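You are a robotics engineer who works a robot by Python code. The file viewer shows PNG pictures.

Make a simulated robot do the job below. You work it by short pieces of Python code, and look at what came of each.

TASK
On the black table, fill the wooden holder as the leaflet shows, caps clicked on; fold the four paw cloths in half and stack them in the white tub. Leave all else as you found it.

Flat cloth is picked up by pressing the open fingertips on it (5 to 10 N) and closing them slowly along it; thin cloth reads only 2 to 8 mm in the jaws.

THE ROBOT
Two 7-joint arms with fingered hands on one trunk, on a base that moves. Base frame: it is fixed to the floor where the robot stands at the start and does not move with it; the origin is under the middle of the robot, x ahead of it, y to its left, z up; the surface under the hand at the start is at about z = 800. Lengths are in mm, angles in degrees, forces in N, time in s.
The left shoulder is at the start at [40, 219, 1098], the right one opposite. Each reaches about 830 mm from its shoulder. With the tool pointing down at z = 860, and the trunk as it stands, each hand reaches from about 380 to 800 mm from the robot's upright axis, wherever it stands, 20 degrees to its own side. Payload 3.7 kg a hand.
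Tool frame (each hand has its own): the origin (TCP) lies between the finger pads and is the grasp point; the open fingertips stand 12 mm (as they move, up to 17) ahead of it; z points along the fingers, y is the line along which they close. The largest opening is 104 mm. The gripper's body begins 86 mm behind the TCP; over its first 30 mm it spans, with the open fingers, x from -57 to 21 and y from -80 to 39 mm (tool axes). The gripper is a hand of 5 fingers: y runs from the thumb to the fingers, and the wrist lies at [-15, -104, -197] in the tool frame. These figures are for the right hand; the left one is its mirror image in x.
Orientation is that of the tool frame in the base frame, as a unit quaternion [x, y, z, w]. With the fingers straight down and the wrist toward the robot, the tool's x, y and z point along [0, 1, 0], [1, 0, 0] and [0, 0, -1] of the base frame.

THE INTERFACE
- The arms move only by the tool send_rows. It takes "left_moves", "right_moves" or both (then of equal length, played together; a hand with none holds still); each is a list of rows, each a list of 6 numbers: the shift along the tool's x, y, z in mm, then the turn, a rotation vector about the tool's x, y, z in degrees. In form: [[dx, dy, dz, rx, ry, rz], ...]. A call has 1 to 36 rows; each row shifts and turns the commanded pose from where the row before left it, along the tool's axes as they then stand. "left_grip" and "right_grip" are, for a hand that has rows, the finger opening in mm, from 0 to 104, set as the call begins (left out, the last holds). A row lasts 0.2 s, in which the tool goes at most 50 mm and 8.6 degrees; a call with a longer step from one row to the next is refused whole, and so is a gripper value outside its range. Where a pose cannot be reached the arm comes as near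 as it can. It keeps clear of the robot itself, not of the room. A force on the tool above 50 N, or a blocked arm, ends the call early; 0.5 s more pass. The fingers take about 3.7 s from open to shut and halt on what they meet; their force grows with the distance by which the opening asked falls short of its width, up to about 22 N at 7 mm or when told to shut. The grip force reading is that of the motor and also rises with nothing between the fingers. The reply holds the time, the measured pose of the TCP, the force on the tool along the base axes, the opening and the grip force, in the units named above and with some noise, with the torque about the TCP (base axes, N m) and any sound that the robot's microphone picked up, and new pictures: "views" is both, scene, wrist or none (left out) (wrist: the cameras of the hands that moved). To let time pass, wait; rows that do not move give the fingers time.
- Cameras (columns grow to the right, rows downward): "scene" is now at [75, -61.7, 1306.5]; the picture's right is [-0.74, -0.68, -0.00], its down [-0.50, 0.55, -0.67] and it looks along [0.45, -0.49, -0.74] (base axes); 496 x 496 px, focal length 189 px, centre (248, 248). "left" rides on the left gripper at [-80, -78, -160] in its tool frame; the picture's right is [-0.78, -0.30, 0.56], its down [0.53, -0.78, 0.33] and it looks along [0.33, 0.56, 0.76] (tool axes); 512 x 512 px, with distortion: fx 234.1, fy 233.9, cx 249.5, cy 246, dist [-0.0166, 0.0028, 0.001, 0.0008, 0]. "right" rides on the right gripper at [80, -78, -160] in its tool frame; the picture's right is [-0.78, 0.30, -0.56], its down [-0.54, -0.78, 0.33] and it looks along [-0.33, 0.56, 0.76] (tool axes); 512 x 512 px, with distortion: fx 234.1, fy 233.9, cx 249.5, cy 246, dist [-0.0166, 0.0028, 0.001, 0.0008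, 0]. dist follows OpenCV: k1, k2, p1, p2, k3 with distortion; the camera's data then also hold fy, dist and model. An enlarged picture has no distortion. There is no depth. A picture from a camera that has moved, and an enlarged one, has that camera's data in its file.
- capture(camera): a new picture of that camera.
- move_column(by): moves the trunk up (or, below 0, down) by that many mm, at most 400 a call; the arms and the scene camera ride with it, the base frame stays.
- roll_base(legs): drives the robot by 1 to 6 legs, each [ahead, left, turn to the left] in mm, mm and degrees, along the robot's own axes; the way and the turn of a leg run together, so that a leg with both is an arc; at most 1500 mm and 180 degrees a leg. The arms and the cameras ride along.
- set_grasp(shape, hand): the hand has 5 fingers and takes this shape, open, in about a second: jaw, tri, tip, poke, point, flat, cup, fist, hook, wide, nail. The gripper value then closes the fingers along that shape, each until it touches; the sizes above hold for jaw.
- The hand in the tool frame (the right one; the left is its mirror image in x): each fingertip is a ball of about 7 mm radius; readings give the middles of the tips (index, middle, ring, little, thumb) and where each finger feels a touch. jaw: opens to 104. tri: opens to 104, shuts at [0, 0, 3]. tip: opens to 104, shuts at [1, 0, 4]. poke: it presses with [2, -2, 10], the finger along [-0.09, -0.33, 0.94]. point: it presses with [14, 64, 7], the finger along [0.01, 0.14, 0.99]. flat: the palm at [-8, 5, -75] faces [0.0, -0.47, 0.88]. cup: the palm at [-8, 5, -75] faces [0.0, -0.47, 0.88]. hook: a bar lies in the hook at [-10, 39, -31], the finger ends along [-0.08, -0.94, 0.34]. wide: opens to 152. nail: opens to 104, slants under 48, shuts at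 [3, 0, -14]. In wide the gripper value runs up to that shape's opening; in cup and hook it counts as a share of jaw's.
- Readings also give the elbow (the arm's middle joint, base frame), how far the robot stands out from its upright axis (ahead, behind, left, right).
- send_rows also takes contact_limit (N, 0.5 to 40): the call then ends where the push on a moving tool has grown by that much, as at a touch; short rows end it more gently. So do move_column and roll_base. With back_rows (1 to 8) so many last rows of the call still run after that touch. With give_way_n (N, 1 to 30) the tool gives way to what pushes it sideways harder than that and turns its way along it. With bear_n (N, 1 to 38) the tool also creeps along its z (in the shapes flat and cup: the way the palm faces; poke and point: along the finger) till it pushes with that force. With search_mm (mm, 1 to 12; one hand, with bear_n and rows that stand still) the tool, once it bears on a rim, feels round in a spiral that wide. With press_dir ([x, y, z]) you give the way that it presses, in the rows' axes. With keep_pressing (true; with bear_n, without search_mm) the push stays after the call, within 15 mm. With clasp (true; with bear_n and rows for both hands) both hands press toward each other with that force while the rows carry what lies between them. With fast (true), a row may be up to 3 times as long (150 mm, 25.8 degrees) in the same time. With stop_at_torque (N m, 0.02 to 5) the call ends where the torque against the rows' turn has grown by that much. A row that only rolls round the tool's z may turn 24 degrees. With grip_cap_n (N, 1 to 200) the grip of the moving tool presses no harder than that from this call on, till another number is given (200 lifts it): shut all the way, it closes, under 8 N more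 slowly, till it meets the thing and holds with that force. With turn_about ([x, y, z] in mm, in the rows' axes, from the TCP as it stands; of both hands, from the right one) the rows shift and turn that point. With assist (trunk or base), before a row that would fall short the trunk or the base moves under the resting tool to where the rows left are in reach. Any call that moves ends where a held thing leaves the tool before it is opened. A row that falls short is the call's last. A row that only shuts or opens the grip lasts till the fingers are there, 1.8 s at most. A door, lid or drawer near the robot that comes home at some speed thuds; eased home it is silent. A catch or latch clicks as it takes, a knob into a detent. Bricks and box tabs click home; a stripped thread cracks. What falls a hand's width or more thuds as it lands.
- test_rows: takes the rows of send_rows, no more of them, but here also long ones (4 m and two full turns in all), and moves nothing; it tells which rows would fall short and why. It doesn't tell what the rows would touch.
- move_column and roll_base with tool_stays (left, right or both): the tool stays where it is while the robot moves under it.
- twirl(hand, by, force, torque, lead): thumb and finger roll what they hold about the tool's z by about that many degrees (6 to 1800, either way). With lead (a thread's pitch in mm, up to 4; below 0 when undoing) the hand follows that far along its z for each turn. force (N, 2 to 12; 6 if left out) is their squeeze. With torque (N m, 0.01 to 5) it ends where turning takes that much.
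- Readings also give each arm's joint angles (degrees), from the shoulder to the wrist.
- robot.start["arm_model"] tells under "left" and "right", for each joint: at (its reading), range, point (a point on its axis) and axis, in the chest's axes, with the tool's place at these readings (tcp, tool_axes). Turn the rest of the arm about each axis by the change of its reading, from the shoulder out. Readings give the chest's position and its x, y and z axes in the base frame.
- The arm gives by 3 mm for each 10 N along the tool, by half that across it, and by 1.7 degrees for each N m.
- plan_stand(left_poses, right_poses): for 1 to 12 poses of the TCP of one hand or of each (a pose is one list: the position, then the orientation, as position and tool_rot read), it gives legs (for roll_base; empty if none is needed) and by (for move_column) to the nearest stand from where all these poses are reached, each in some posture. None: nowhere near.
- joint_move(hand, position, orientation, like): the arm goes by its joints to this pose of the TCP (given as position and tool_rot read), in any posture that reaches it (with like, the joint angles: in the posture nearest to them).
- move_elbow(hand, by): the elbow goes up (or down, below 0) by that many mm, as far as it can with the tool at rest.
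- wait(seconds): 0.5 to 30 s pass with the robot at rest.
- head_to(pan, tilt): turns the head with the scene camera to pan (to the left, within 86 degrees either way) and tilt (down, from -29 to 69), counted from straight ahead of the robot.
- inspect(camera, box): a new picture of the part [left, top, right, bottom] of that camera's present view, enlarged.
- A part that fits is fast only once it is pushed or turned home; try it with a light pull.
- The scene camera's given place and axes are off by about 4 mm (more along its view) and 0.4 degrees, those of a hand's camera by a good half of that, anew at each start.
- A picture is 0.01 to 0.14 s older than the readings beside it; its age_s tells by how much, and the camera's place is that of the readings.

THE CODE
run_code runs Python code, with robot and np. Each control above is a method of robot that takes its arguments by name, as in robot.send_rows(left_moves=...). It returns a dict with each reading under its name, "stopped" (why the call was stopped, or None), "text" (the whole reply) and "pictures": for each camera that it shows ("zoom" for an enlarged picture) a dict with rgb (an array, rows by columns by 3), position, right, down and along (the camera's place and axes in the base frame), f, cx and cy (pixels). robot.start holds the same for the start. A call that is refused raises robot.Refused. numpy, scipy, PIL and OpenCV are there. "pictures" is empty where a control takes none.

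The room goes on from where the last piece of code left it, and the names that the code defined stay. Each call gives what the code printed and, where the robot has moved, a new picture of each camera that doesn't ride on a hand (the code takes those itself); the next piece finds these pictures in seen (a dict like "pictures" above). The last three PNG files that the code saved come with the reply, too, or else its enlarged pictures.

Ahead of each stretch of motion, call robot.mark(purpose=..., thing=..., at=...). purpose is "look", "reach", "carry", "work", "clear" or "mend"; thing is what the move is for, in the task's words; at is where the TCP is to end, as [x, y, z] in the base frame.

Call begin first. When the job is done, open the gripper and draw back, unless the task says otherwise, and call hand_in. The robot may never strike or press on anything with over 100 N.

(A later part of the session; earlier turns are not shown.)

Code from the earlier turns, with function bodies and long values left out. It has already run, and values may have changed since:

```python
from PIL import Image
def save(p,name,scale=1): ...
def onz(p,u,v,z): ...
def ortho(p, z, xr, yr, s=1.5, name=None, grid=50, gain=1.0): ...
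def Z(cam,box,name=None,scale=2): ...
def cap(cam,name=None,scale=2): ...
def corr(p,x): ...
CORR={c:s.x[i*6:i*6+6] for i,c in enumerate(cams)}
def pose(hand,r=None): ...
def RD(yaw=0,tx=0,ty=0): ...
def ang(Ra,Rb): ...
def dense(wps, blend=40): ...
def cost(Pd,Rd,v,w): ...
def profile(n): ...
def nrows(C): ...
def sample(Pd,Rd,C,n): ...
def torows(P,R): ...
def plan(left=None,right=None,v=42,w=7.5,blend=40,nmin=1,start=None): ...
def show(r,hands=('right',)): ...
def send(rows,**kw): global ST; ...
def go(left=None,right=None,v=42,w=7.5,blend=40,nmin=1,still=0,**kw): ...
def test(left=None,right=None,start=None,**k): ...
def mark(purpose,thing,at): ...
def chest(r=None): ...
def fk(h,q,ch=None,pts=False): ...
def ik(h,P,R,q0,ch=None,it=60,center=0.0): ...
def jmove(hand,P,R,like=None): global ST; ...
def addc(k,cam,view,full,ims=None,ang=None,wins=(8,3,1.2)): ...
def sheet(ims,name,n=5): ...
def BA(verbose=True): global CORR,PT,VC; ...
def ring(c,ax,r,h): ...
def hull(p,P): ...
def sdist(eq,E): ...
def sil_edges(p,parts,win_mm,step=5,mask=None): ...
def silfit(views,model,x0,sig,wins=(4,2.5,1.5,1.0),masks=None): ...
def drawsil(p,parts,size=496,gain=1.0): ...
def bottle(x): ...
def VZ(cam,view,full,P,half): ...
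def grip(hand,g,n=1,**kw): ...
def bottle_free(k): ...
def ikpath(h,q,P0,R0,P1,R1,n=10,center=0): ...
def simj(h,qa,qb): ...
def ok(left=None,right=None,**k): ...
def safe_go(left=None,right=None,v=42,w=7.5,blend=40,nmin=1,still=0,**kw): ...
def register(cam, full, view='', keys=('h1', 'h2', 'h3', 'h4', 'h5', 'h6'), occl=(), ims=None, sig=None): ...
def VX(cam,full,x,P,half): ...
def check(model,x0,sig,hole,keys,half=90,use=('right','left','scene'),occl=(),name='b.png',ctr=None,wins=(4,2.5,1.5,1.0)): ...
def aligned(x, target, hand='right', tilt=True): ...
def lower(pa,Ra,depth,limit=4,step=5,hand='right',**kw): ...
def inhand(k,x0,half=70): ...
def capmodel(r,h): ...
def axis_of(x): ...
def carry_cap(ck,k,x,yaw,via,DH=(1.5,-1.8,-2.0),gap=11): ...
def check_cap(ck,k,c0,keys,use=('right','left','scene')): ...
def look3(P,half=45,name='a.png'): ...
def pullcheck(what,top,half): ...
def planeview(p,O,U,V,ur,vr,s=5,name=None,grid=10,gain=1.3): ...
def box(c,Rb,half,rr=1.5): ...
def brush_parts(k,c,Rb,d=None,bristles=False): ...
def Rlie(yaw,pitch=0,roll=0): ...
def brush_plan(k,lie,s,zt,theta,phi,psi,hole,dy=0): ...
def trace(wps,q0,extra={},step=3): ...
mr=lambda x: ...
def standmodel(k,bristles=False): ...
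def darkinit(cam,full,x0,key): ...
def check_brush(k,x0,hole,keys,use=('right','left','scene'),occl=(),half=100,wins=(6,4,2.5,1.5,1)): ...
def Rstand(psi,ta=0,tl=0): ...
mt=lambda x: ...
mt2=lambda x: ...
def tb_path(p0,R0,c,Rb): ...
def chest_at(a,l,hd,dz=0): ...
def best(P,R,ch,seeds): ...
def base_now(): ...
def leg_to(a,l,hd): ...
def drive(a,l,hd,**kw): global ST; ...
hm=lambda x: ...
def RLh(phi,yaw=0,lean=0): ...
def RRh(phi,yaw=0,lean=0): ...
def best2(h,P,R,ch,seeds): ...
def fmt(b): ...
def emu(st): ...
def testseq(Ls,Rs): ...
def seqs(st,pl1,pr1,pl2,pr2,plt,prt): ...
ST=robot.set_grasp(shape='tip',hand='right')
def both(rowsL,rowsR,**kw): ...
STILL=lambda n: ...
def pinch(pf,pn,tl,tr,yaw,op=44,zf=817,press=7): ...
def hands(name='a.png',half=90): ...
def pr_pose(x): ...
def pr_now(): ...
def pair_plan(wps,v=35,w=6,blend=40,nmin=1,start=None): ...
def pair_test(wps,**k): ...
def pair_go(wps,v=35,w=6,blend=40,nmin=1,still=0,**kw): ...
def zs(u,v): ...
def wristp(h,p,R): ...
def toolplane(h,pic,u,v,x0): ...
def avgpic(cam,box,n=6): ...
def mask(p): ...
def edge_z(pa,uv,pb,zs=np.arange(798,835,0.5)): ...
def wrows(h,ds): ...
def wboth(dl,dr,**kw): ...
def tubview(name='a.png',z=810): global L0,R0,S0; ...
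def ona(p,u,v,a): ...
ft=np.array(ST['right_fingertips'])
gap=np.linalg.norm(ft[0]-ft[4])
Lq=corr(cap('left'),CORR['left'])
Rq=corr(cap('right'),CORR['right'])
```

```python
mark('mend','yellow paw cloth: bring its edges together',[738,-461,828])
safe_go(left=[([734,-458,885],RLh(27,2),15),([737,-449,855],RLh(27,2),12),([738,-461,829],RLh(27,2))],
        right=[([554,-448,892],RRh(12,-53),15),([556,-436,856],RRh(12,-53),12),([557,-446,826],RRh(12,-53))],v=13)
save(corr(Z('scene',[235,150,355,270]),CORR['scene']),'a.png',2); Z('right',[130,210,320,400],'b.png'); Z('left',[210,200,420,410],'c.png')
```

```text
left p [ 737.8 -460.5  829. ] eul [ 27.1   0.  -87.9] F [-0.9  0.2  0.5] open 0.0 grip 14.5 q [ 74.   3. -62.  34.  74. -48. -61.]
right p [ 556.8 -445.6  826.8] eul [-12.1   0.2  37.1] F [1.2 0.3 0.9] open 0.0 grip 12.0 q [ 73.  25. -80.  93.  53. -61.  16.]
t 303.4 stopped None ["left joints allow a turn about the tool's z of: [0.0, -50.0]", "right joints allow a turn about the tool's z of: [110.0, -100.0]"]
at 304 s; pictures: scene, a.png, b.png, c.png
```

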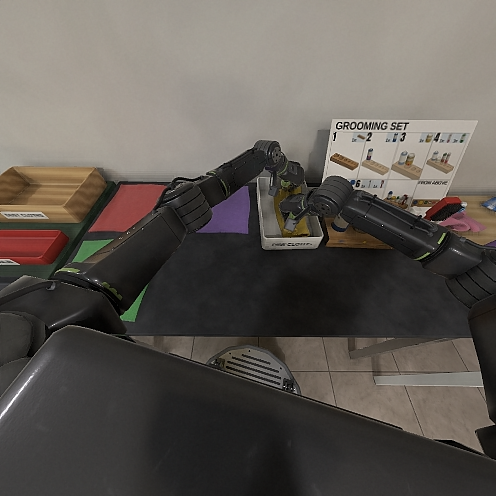

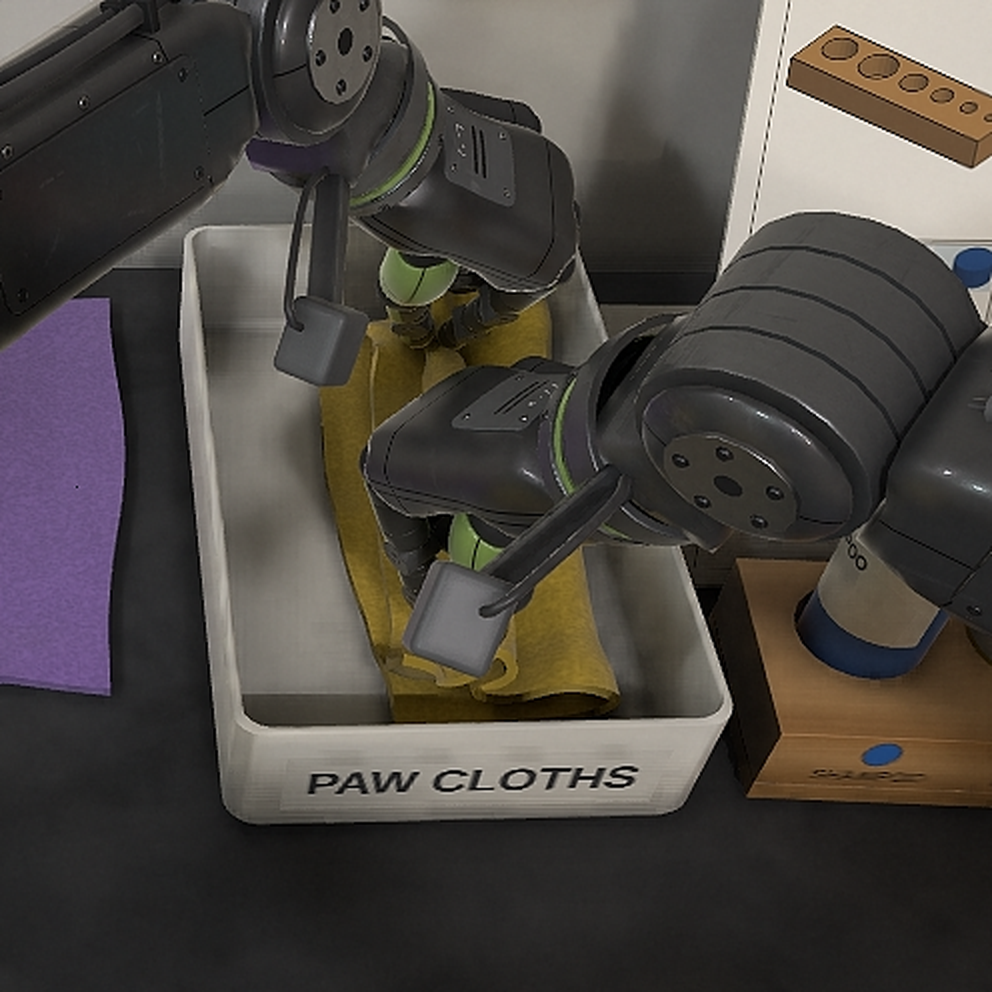

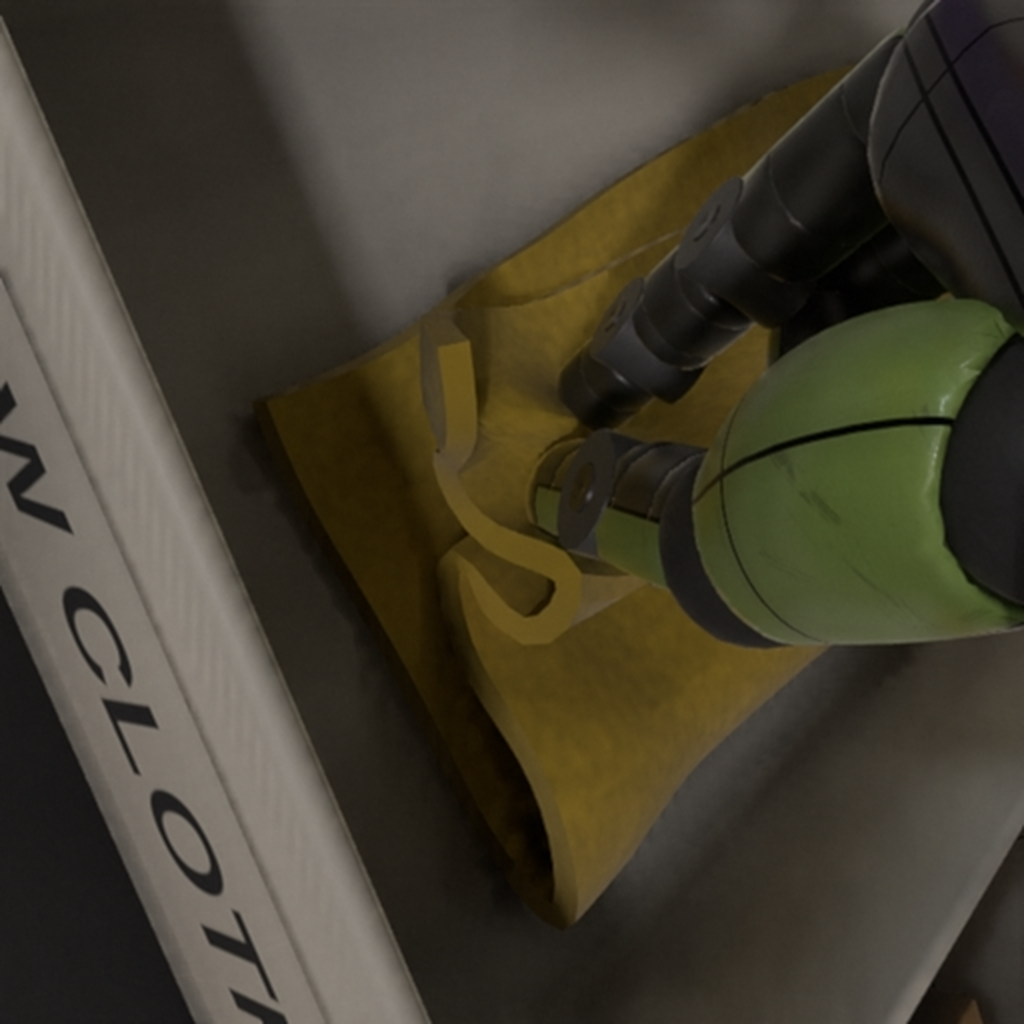

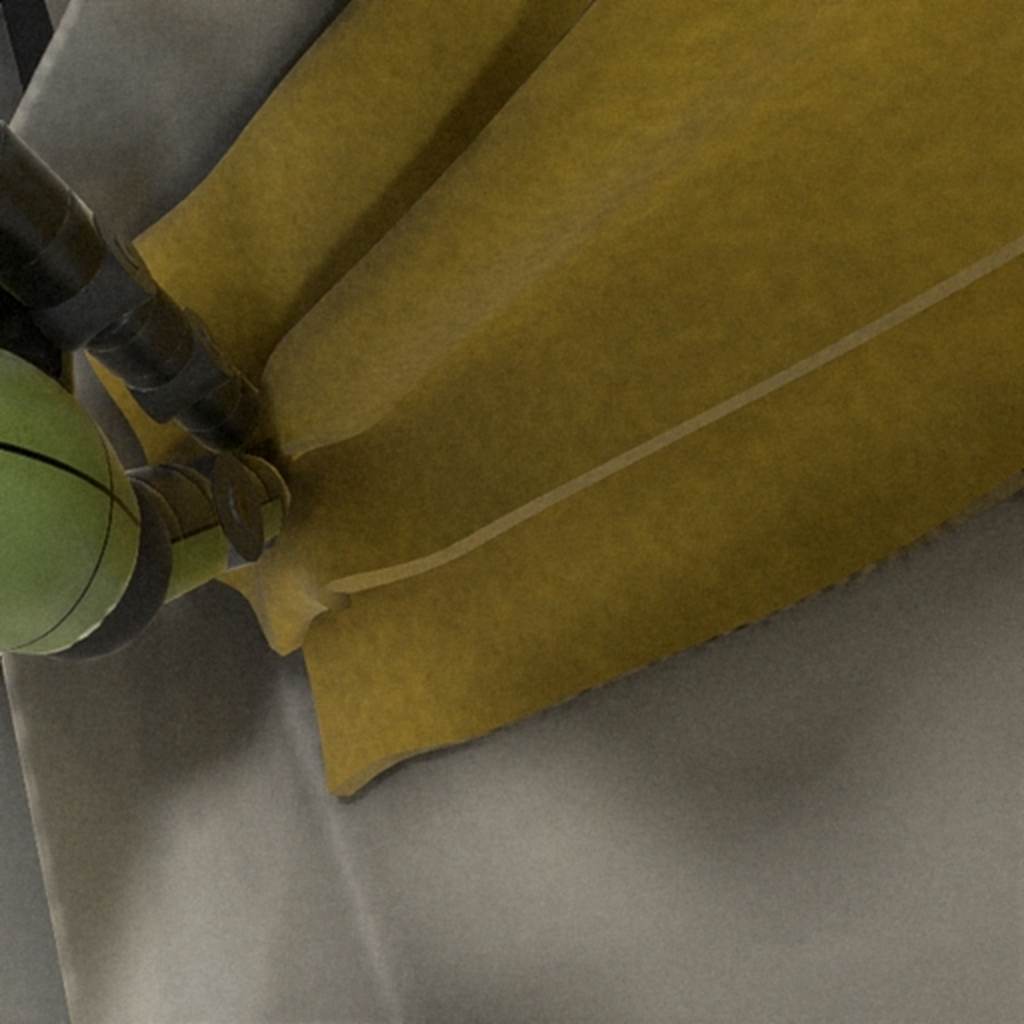

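```python
mark('mend','yellow paw cloth: make room for the fold',[728,-427,823])
both(STILL(5),STILL(5),bear_n=4)
pr_=np.array([.12,.19,.19,.19,.19,.12])
wboth([np.array([-14,33,0])*k for k in pr_],[np.array([-13,37,0])*k for k in pr_],bear_n=3.5)
save(corr(Z('scene',[235,150,355,270]),CORR['scene']),'a.png',2); Rq=corr(Z('right',[130,210,320,400],'b.png'),CORR['right']); Lq=corr(Z('left',[210,200,420,410],'c.png'),CORR['left'])
```

```text
left p [ 739.2 -460.5  825.7] eul [ 26.9  -0.1 -87.9] F [-0.8 -0.4  1.3] open 0.0 grip 14.0 q [ 74.   2. -62.  32.  74. -48. -62.]
right p [ 556.6 -446.   823.6] eul [-12.1   0.2  37.1] F [1.2 0.4 2.7] open 0.0 grip 12.1 q [ 72.  25. -80.  93.  53. -60.  16.]
t 305.4 stopped None ['left_mean force: [-0.95, 0.08, 0.79]', 'right_mean force: [1.05, -0.07, 1.93]', "left joints allow a turn about the tool's z of: [0.0, -50.0]", "right joints allow a turn about the tool's z of: [110.0, -100.0]"]
left p [ 727.1 -428.1  822.7] eul [ 27.1  -0.2 -87.9] F [-0.4 -0.8  2.9] open 0.0 grip 14.1 q [ 70.  12. -63.  48.  71. -49. -55.]
right p [ 545.3 -410.6  821. ] eul [-12.2   0.1  37.1] F [ 1.2 -0.9  4.7] open 0.0 grip 12.3 q [ 72.  21. -81.  95.  49. -63.  21.]
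t 307.1 stopped None ["left joints allow a turn about the tool's z of: [20.0, -50.0]", "right joints allow a turn about the tool's z of: [90.0, -110.0]"]
at 307 s; pictures: scene, a.png, b.png, c.png
```

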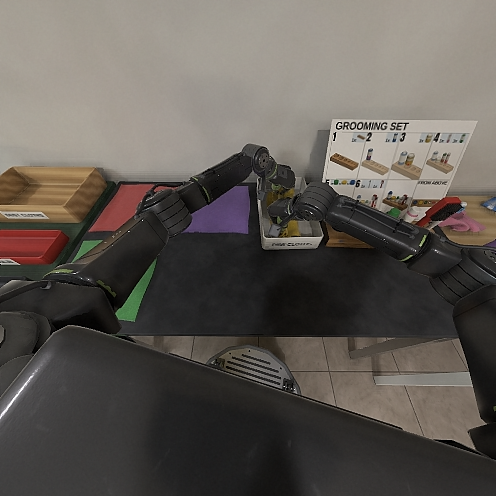

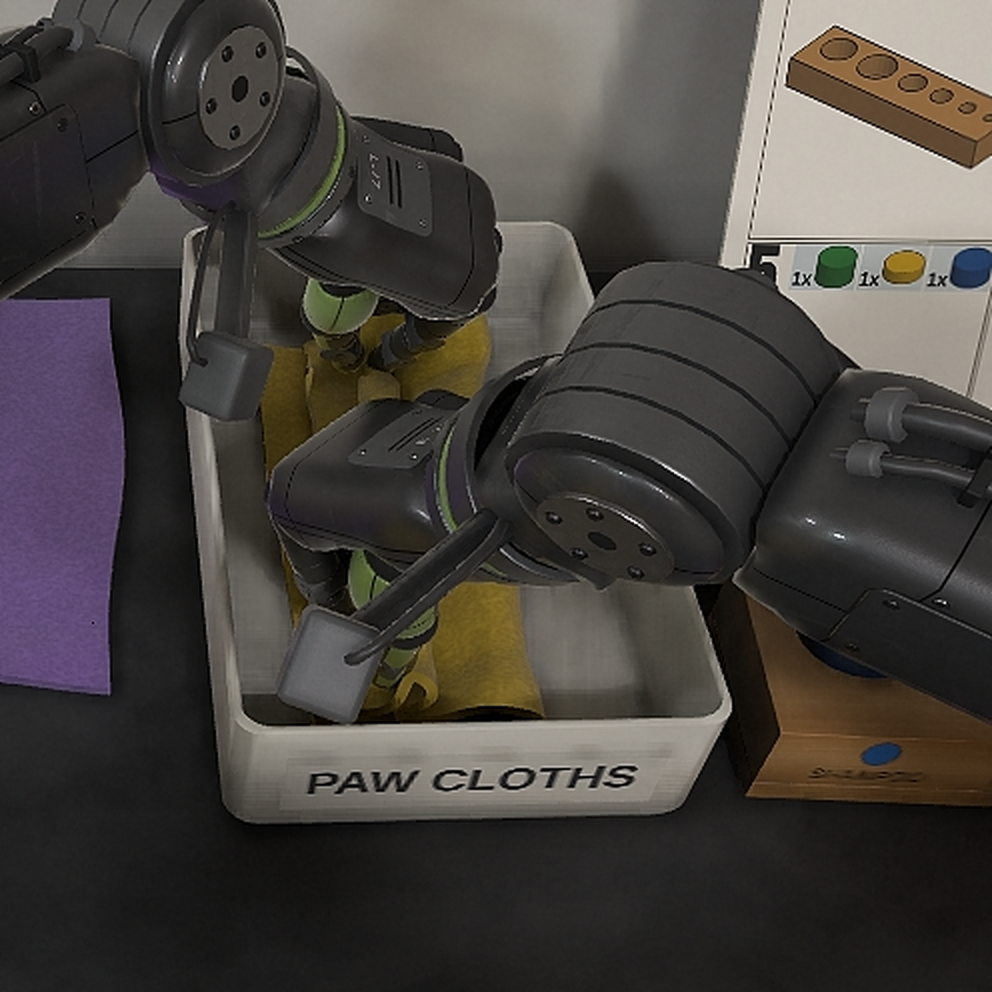

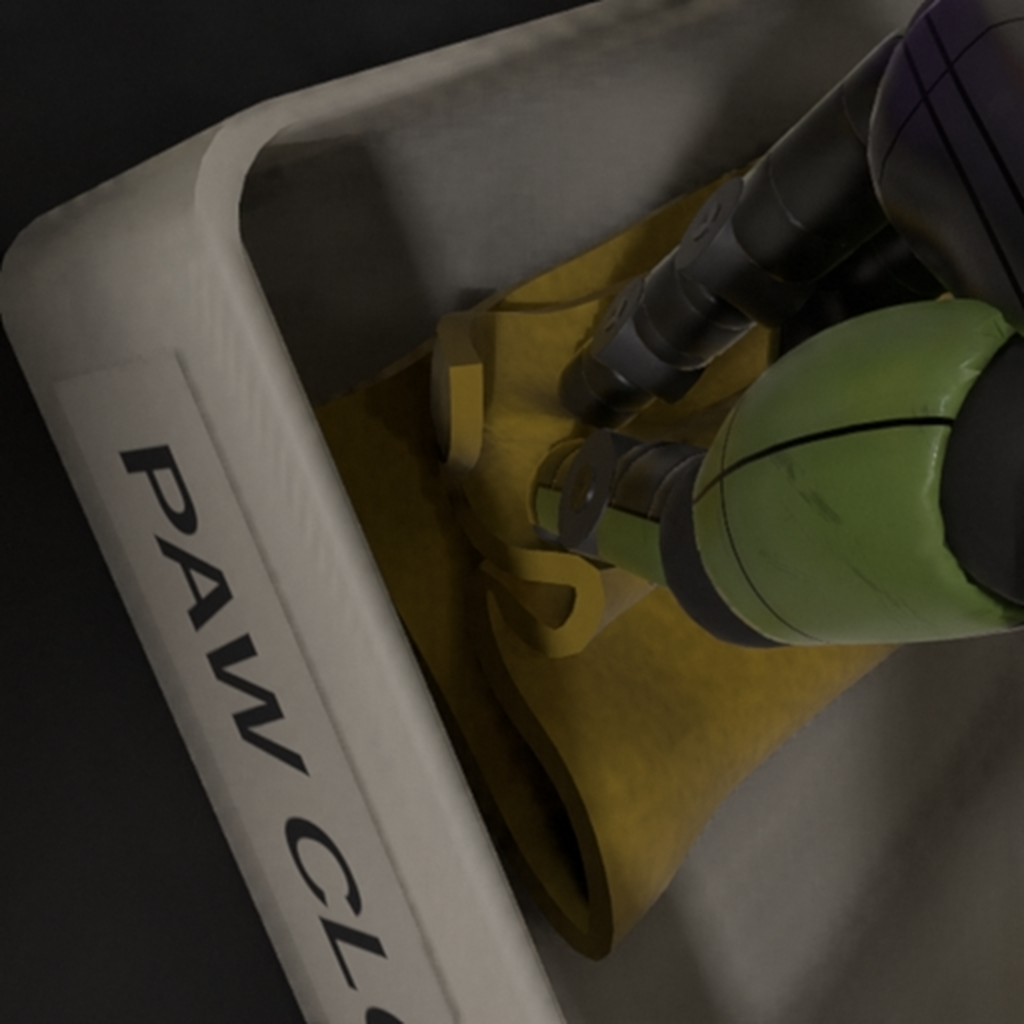

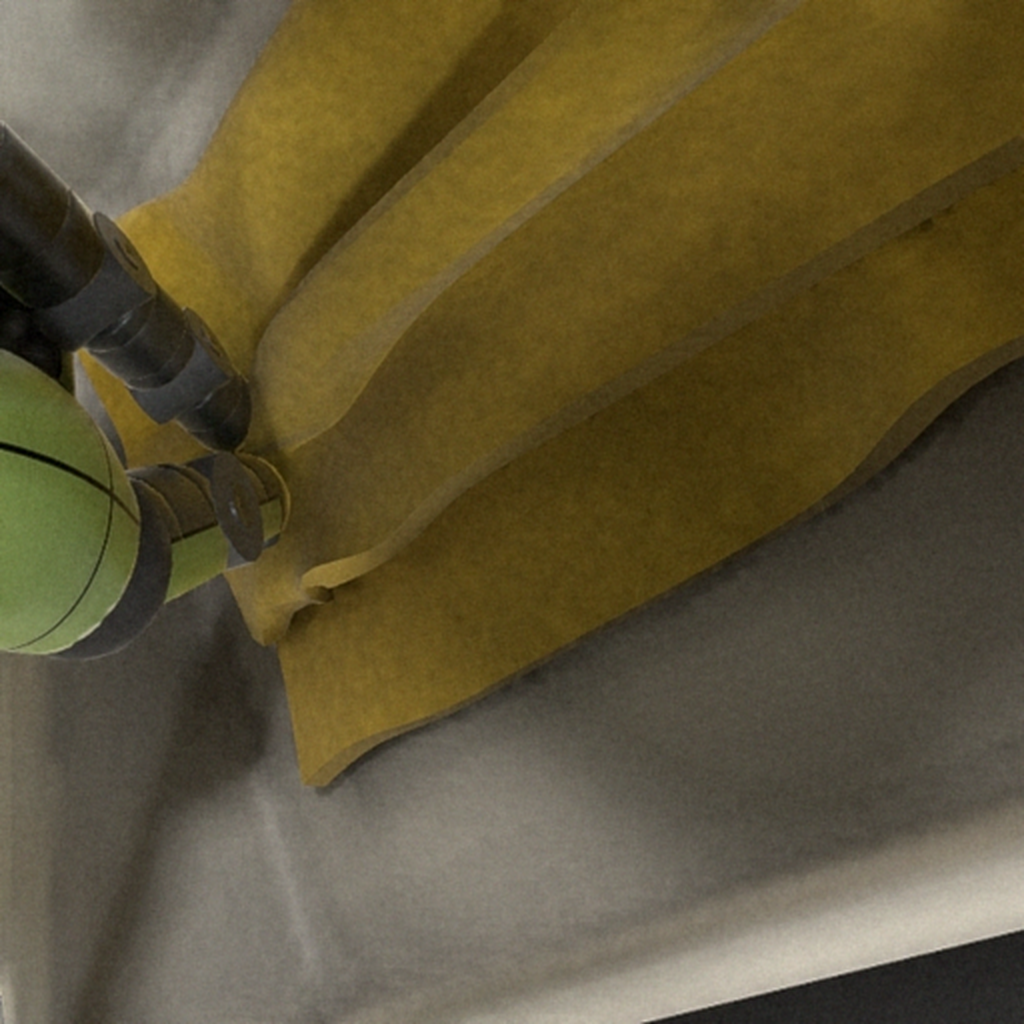

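```python
mark('mend','yellow paw cloth: refold on its midline',[724,-481,882])
safe_go(left=[([726,-434,880],RLh(27,2),15),([725,-448,908],RLh(27,2),15),([724,-481,882],RLh(27,2))],
        right=[([544,-420,890],RRh(12,-53),15),([543,-446,928],RRh(12,-53),15),([543,-484,898],RRh(12,-53))],v=17)
S0=corr(Z('scene',[235,140,355,260]),CORR['scene']); save(S0,'a.png',2); Lq=corr(cap('left'),CORR['left']); Rq=corr(cap('right'),CORR['right'])
Image.fromarray(np.hstack([Lq['rgb'],Rq['rgb']])).resize((1536,768),Image.LANCZOS).save('c.png')
Image.fromarray(np.hstack([ortho(p,804,(460,800),(-550,-320),2.0,grid=25,gain=1.4) for p in (Lq,S0,Rq)])).save('b.png')
```

```text
left p [ 725.2 -481.1  879.6] eul [ 26.9   0.  -88.3] F [-1.  -0.2 -0.4] open 0.0 grip 14.1 q [ 78.   3. -62.  39.  70. -53. -54.]
right p [ 542.2 -483.9  895.1] eul [-11.6  -0.2  37. ] F [ 1.2  0.5 -0.2] open 0.0 grip 12.3 q [ 78.  32. -75.  99.  62. -66.  12.]
t 309.8 stopped None ["left joints allow a turn about the tool's z of: [10.0, -50.0]", "right joints allow a turn about the tool's z of: [130.0, -120.0]"]
at 310 s; pictures: scene, a.png, c.png, b.png
```

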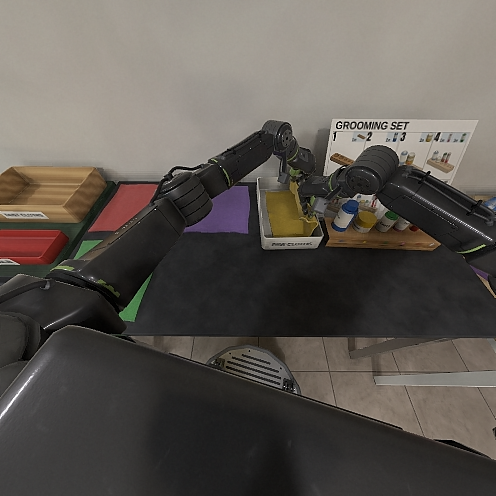

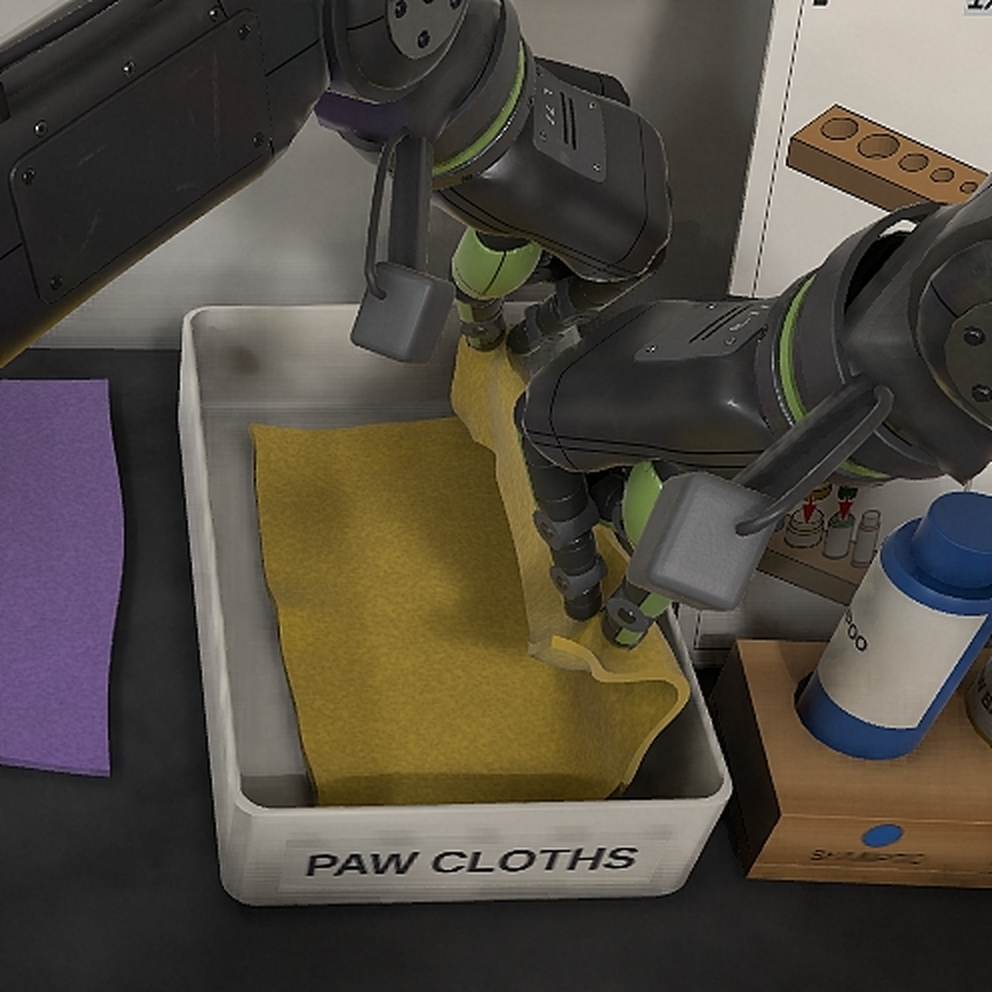

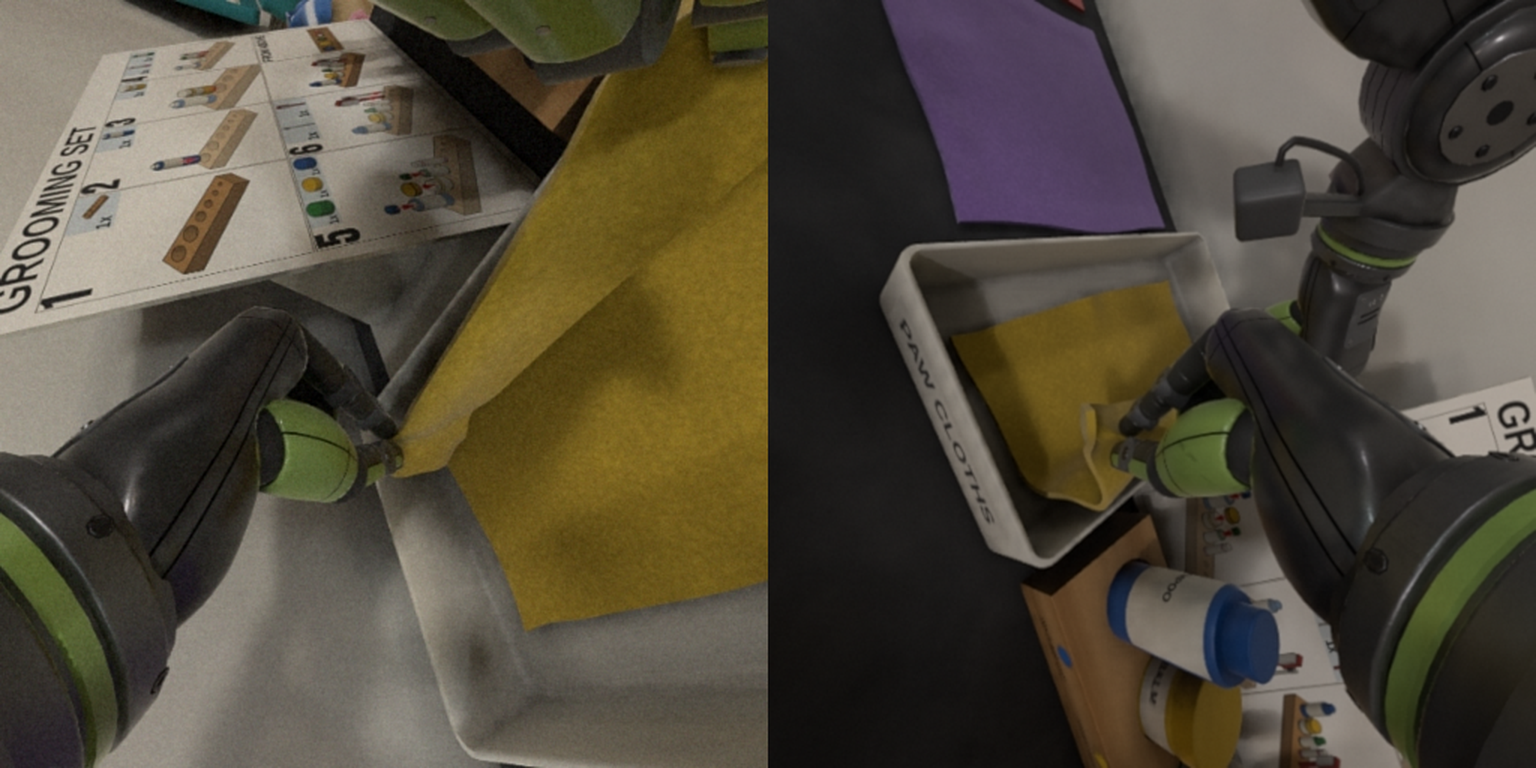

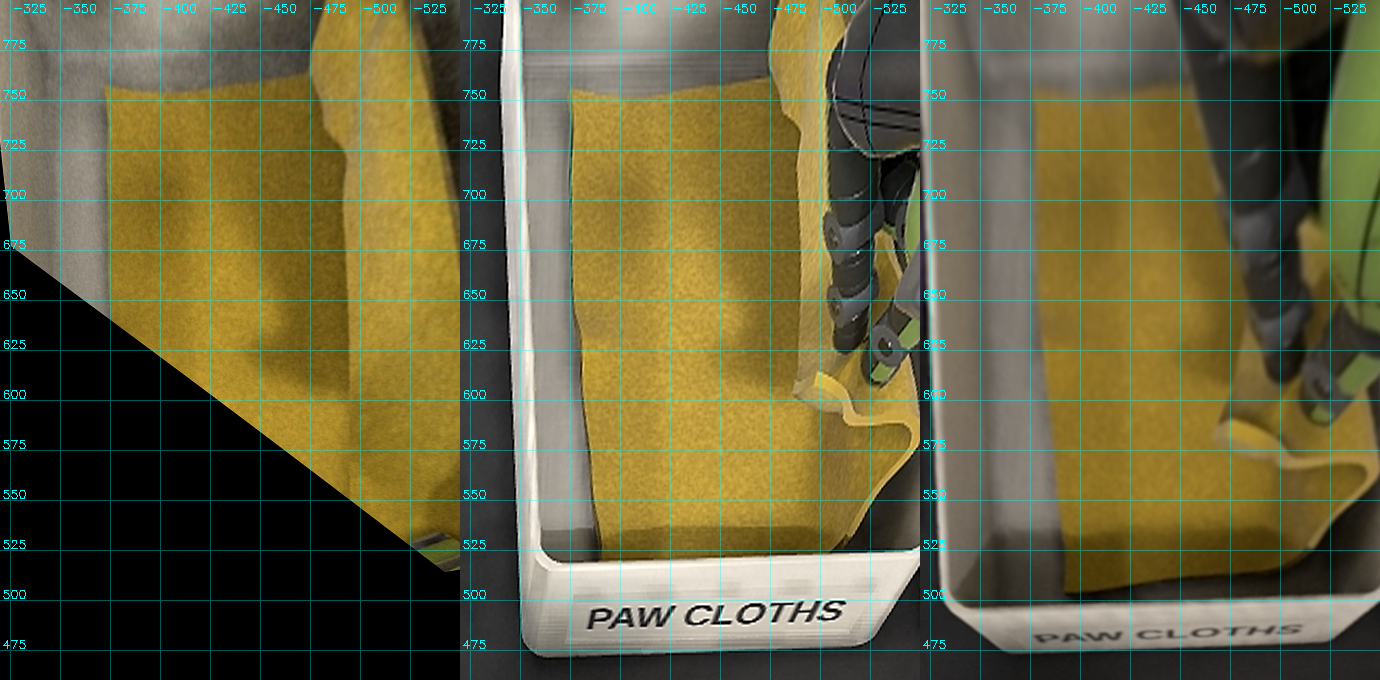

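```python
mark('mend','yellow paw cloth: refold on its midline',[726,-420,829])
safe_go(left=[([725,-447,876],RLh(27,2),15),([726,-416,850],RLh(27,2),12),([726,-420,829],RLh(27,2))],
        right=[([542,-440,886],RRh(12,-53),15),([541,-410,850],RRh(12,-53),12),([541,-412,826],RRh(12,-53))],v=13)
save(corr(Z('scene',[235,150,355,270]),CORR['scene']),'a.png',2); Rq=corr(Z('right',[130,210,320,400],'b.png'),CORR['right']); Lq=corr(Z('left',[210,200,420,410],'c.png'),CORR['left'])
```

```text
left p [ 725.6 -419.1  829.2] eul [ 26.9   0.  -87.9] F [-0.8 -0.2  0.9] open 0.0 grip 13.8 q [ 70.  14. -63.  51.  70. -51. -54.]
right p [ 541.9 -412.   826.5] eul [-12.3  -0.2  37.1] F [ 0.3  0.2 -0.1] open 0.0 grip 12.1 q [ 71.  22. -80.  96.  49. -64.  21.]
t 313.4 stopped None ["left joints allow a turn about the tool's z of: [20.0, -60.0]", "right joints allow a turn about the tool's z of: [120.0, -110.0]"]
at 313 s; pictures: scene, a.png, b.png, c.png
```

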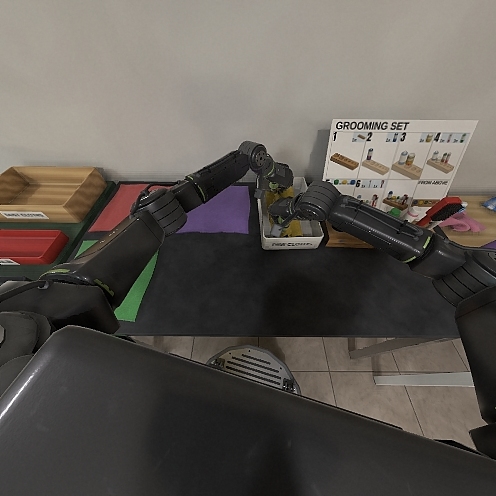

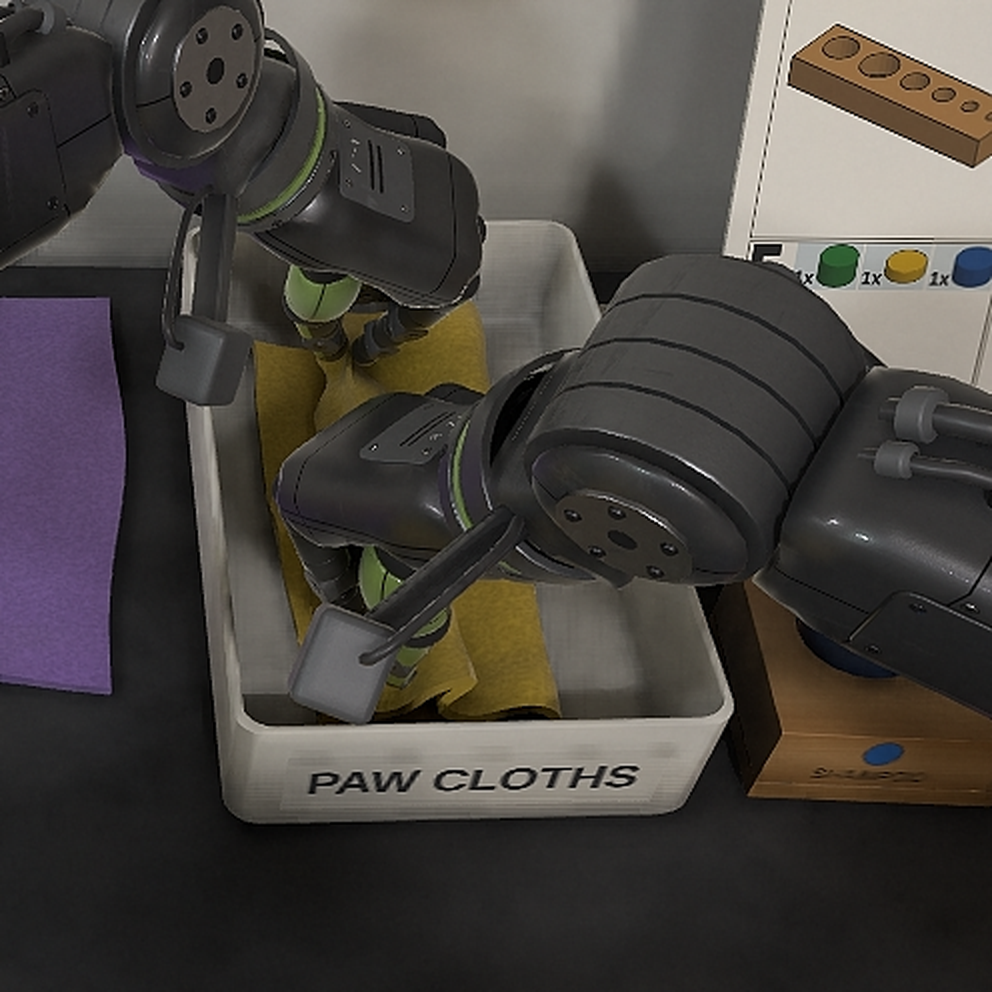

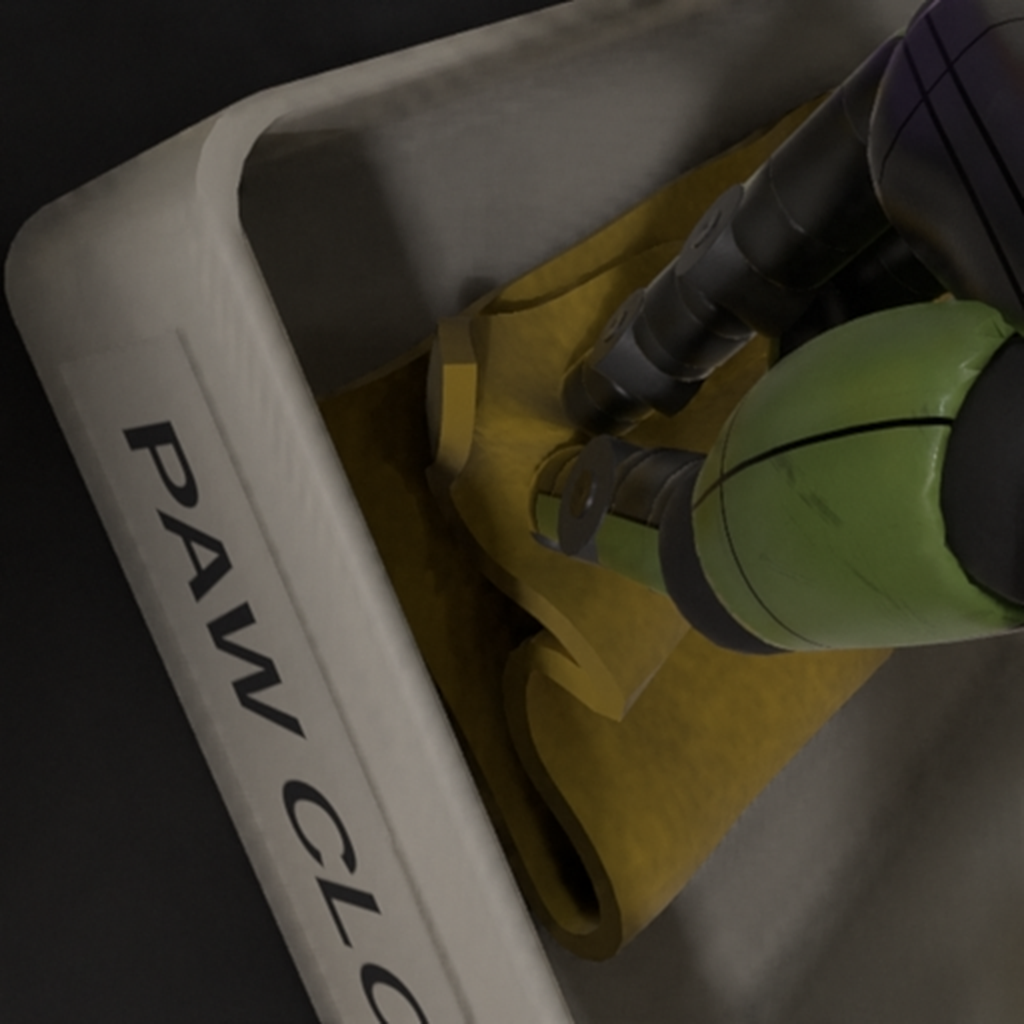

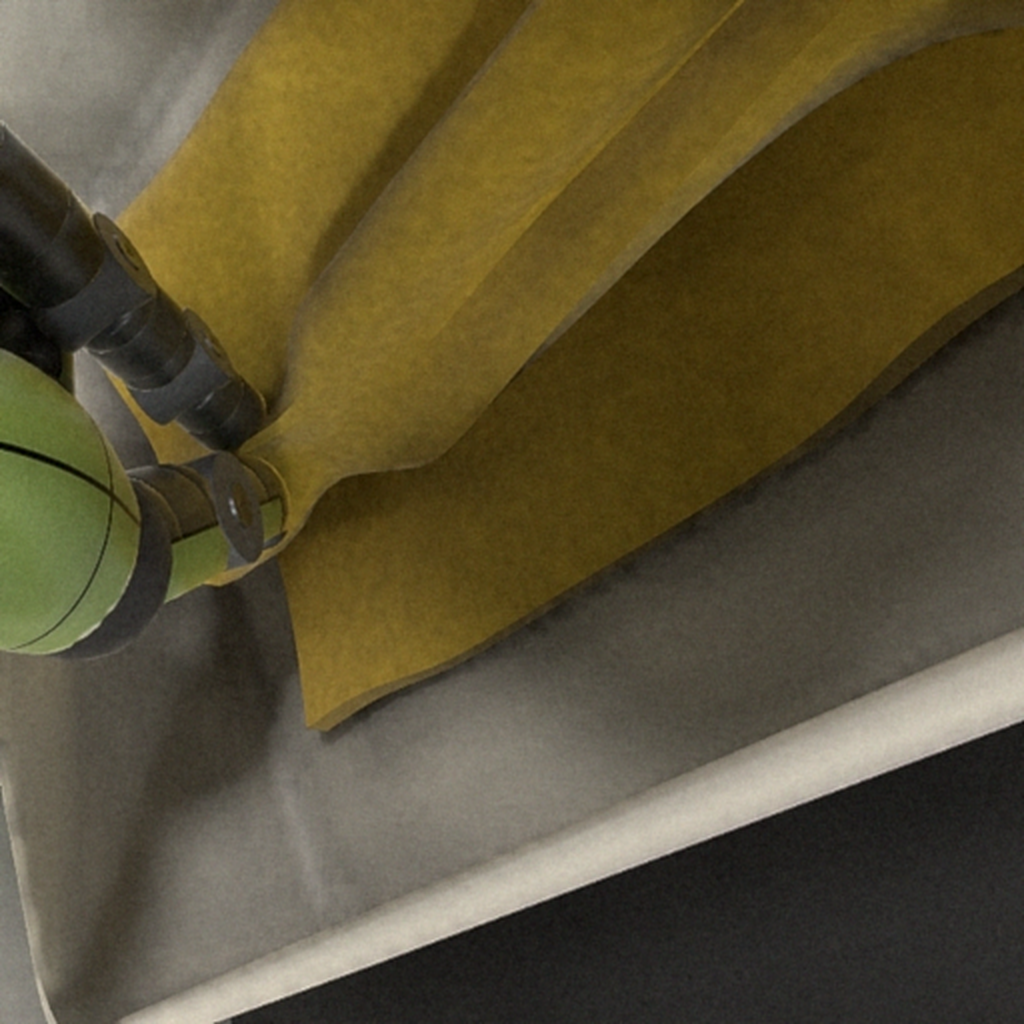

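```python
mark('mend','yellow paw cloth: refold on its midline',[726,-462,830])
safe_go(left=[([726,-430,880],RLh(27,2),15),([725,-448,906],RLh(27,2),15),([724,-486,882],RLh(27,2),10),([725,-468,868],RLh(27,2),8),([726,-448,856],RLh(27,2),6),([726,-462,830],RLh(27,2))],
        right=[([542,-422,890],RRh(12,-53),15),([542,-450,926],RRh(12,-53),15),([542,-496,897],RRh(12,-53),10),([542,-482,872],RRh(12,-53),8),([541,-450,850],RRh(12,-53),6),([541,-453,828],RRh(12,-53))],v=15)
save(corr(Z('scene',[235,150,355,270]),CORR['scene']),'a.png',2); Rq=corr(Z('right',[130,210,320,400],'b.png'),CORR['right']); Lq=corr(Z('left',[210,200,420,410],'c.png'),CORR['left'])
```

```text
left p [ 726.2 -462.1  829.8] eul [ 26.9   0.  -87.9] F [-1.2  0.1  0.5] open 0.0 grip 14.0 q [ 72.   5. -61.  41.  69. -50. -56.]
right p [ 540.5 -453.7  827.9] eul [-11.9   0.2  37.1] F [1.4 0.2 0. ] open 0.0 grip 11.6 q [ 71.  27. -78.  98.  52. -62.  16.]
t 317.5 stopped None ["left joints allow a turn about the tool's z of: [10.0, -60.0]", "right joints allow a turn about the tool's z of: [120.0, -120.0]"]
at 318 s; pictures: scene, a.png, b.png, c.png
```

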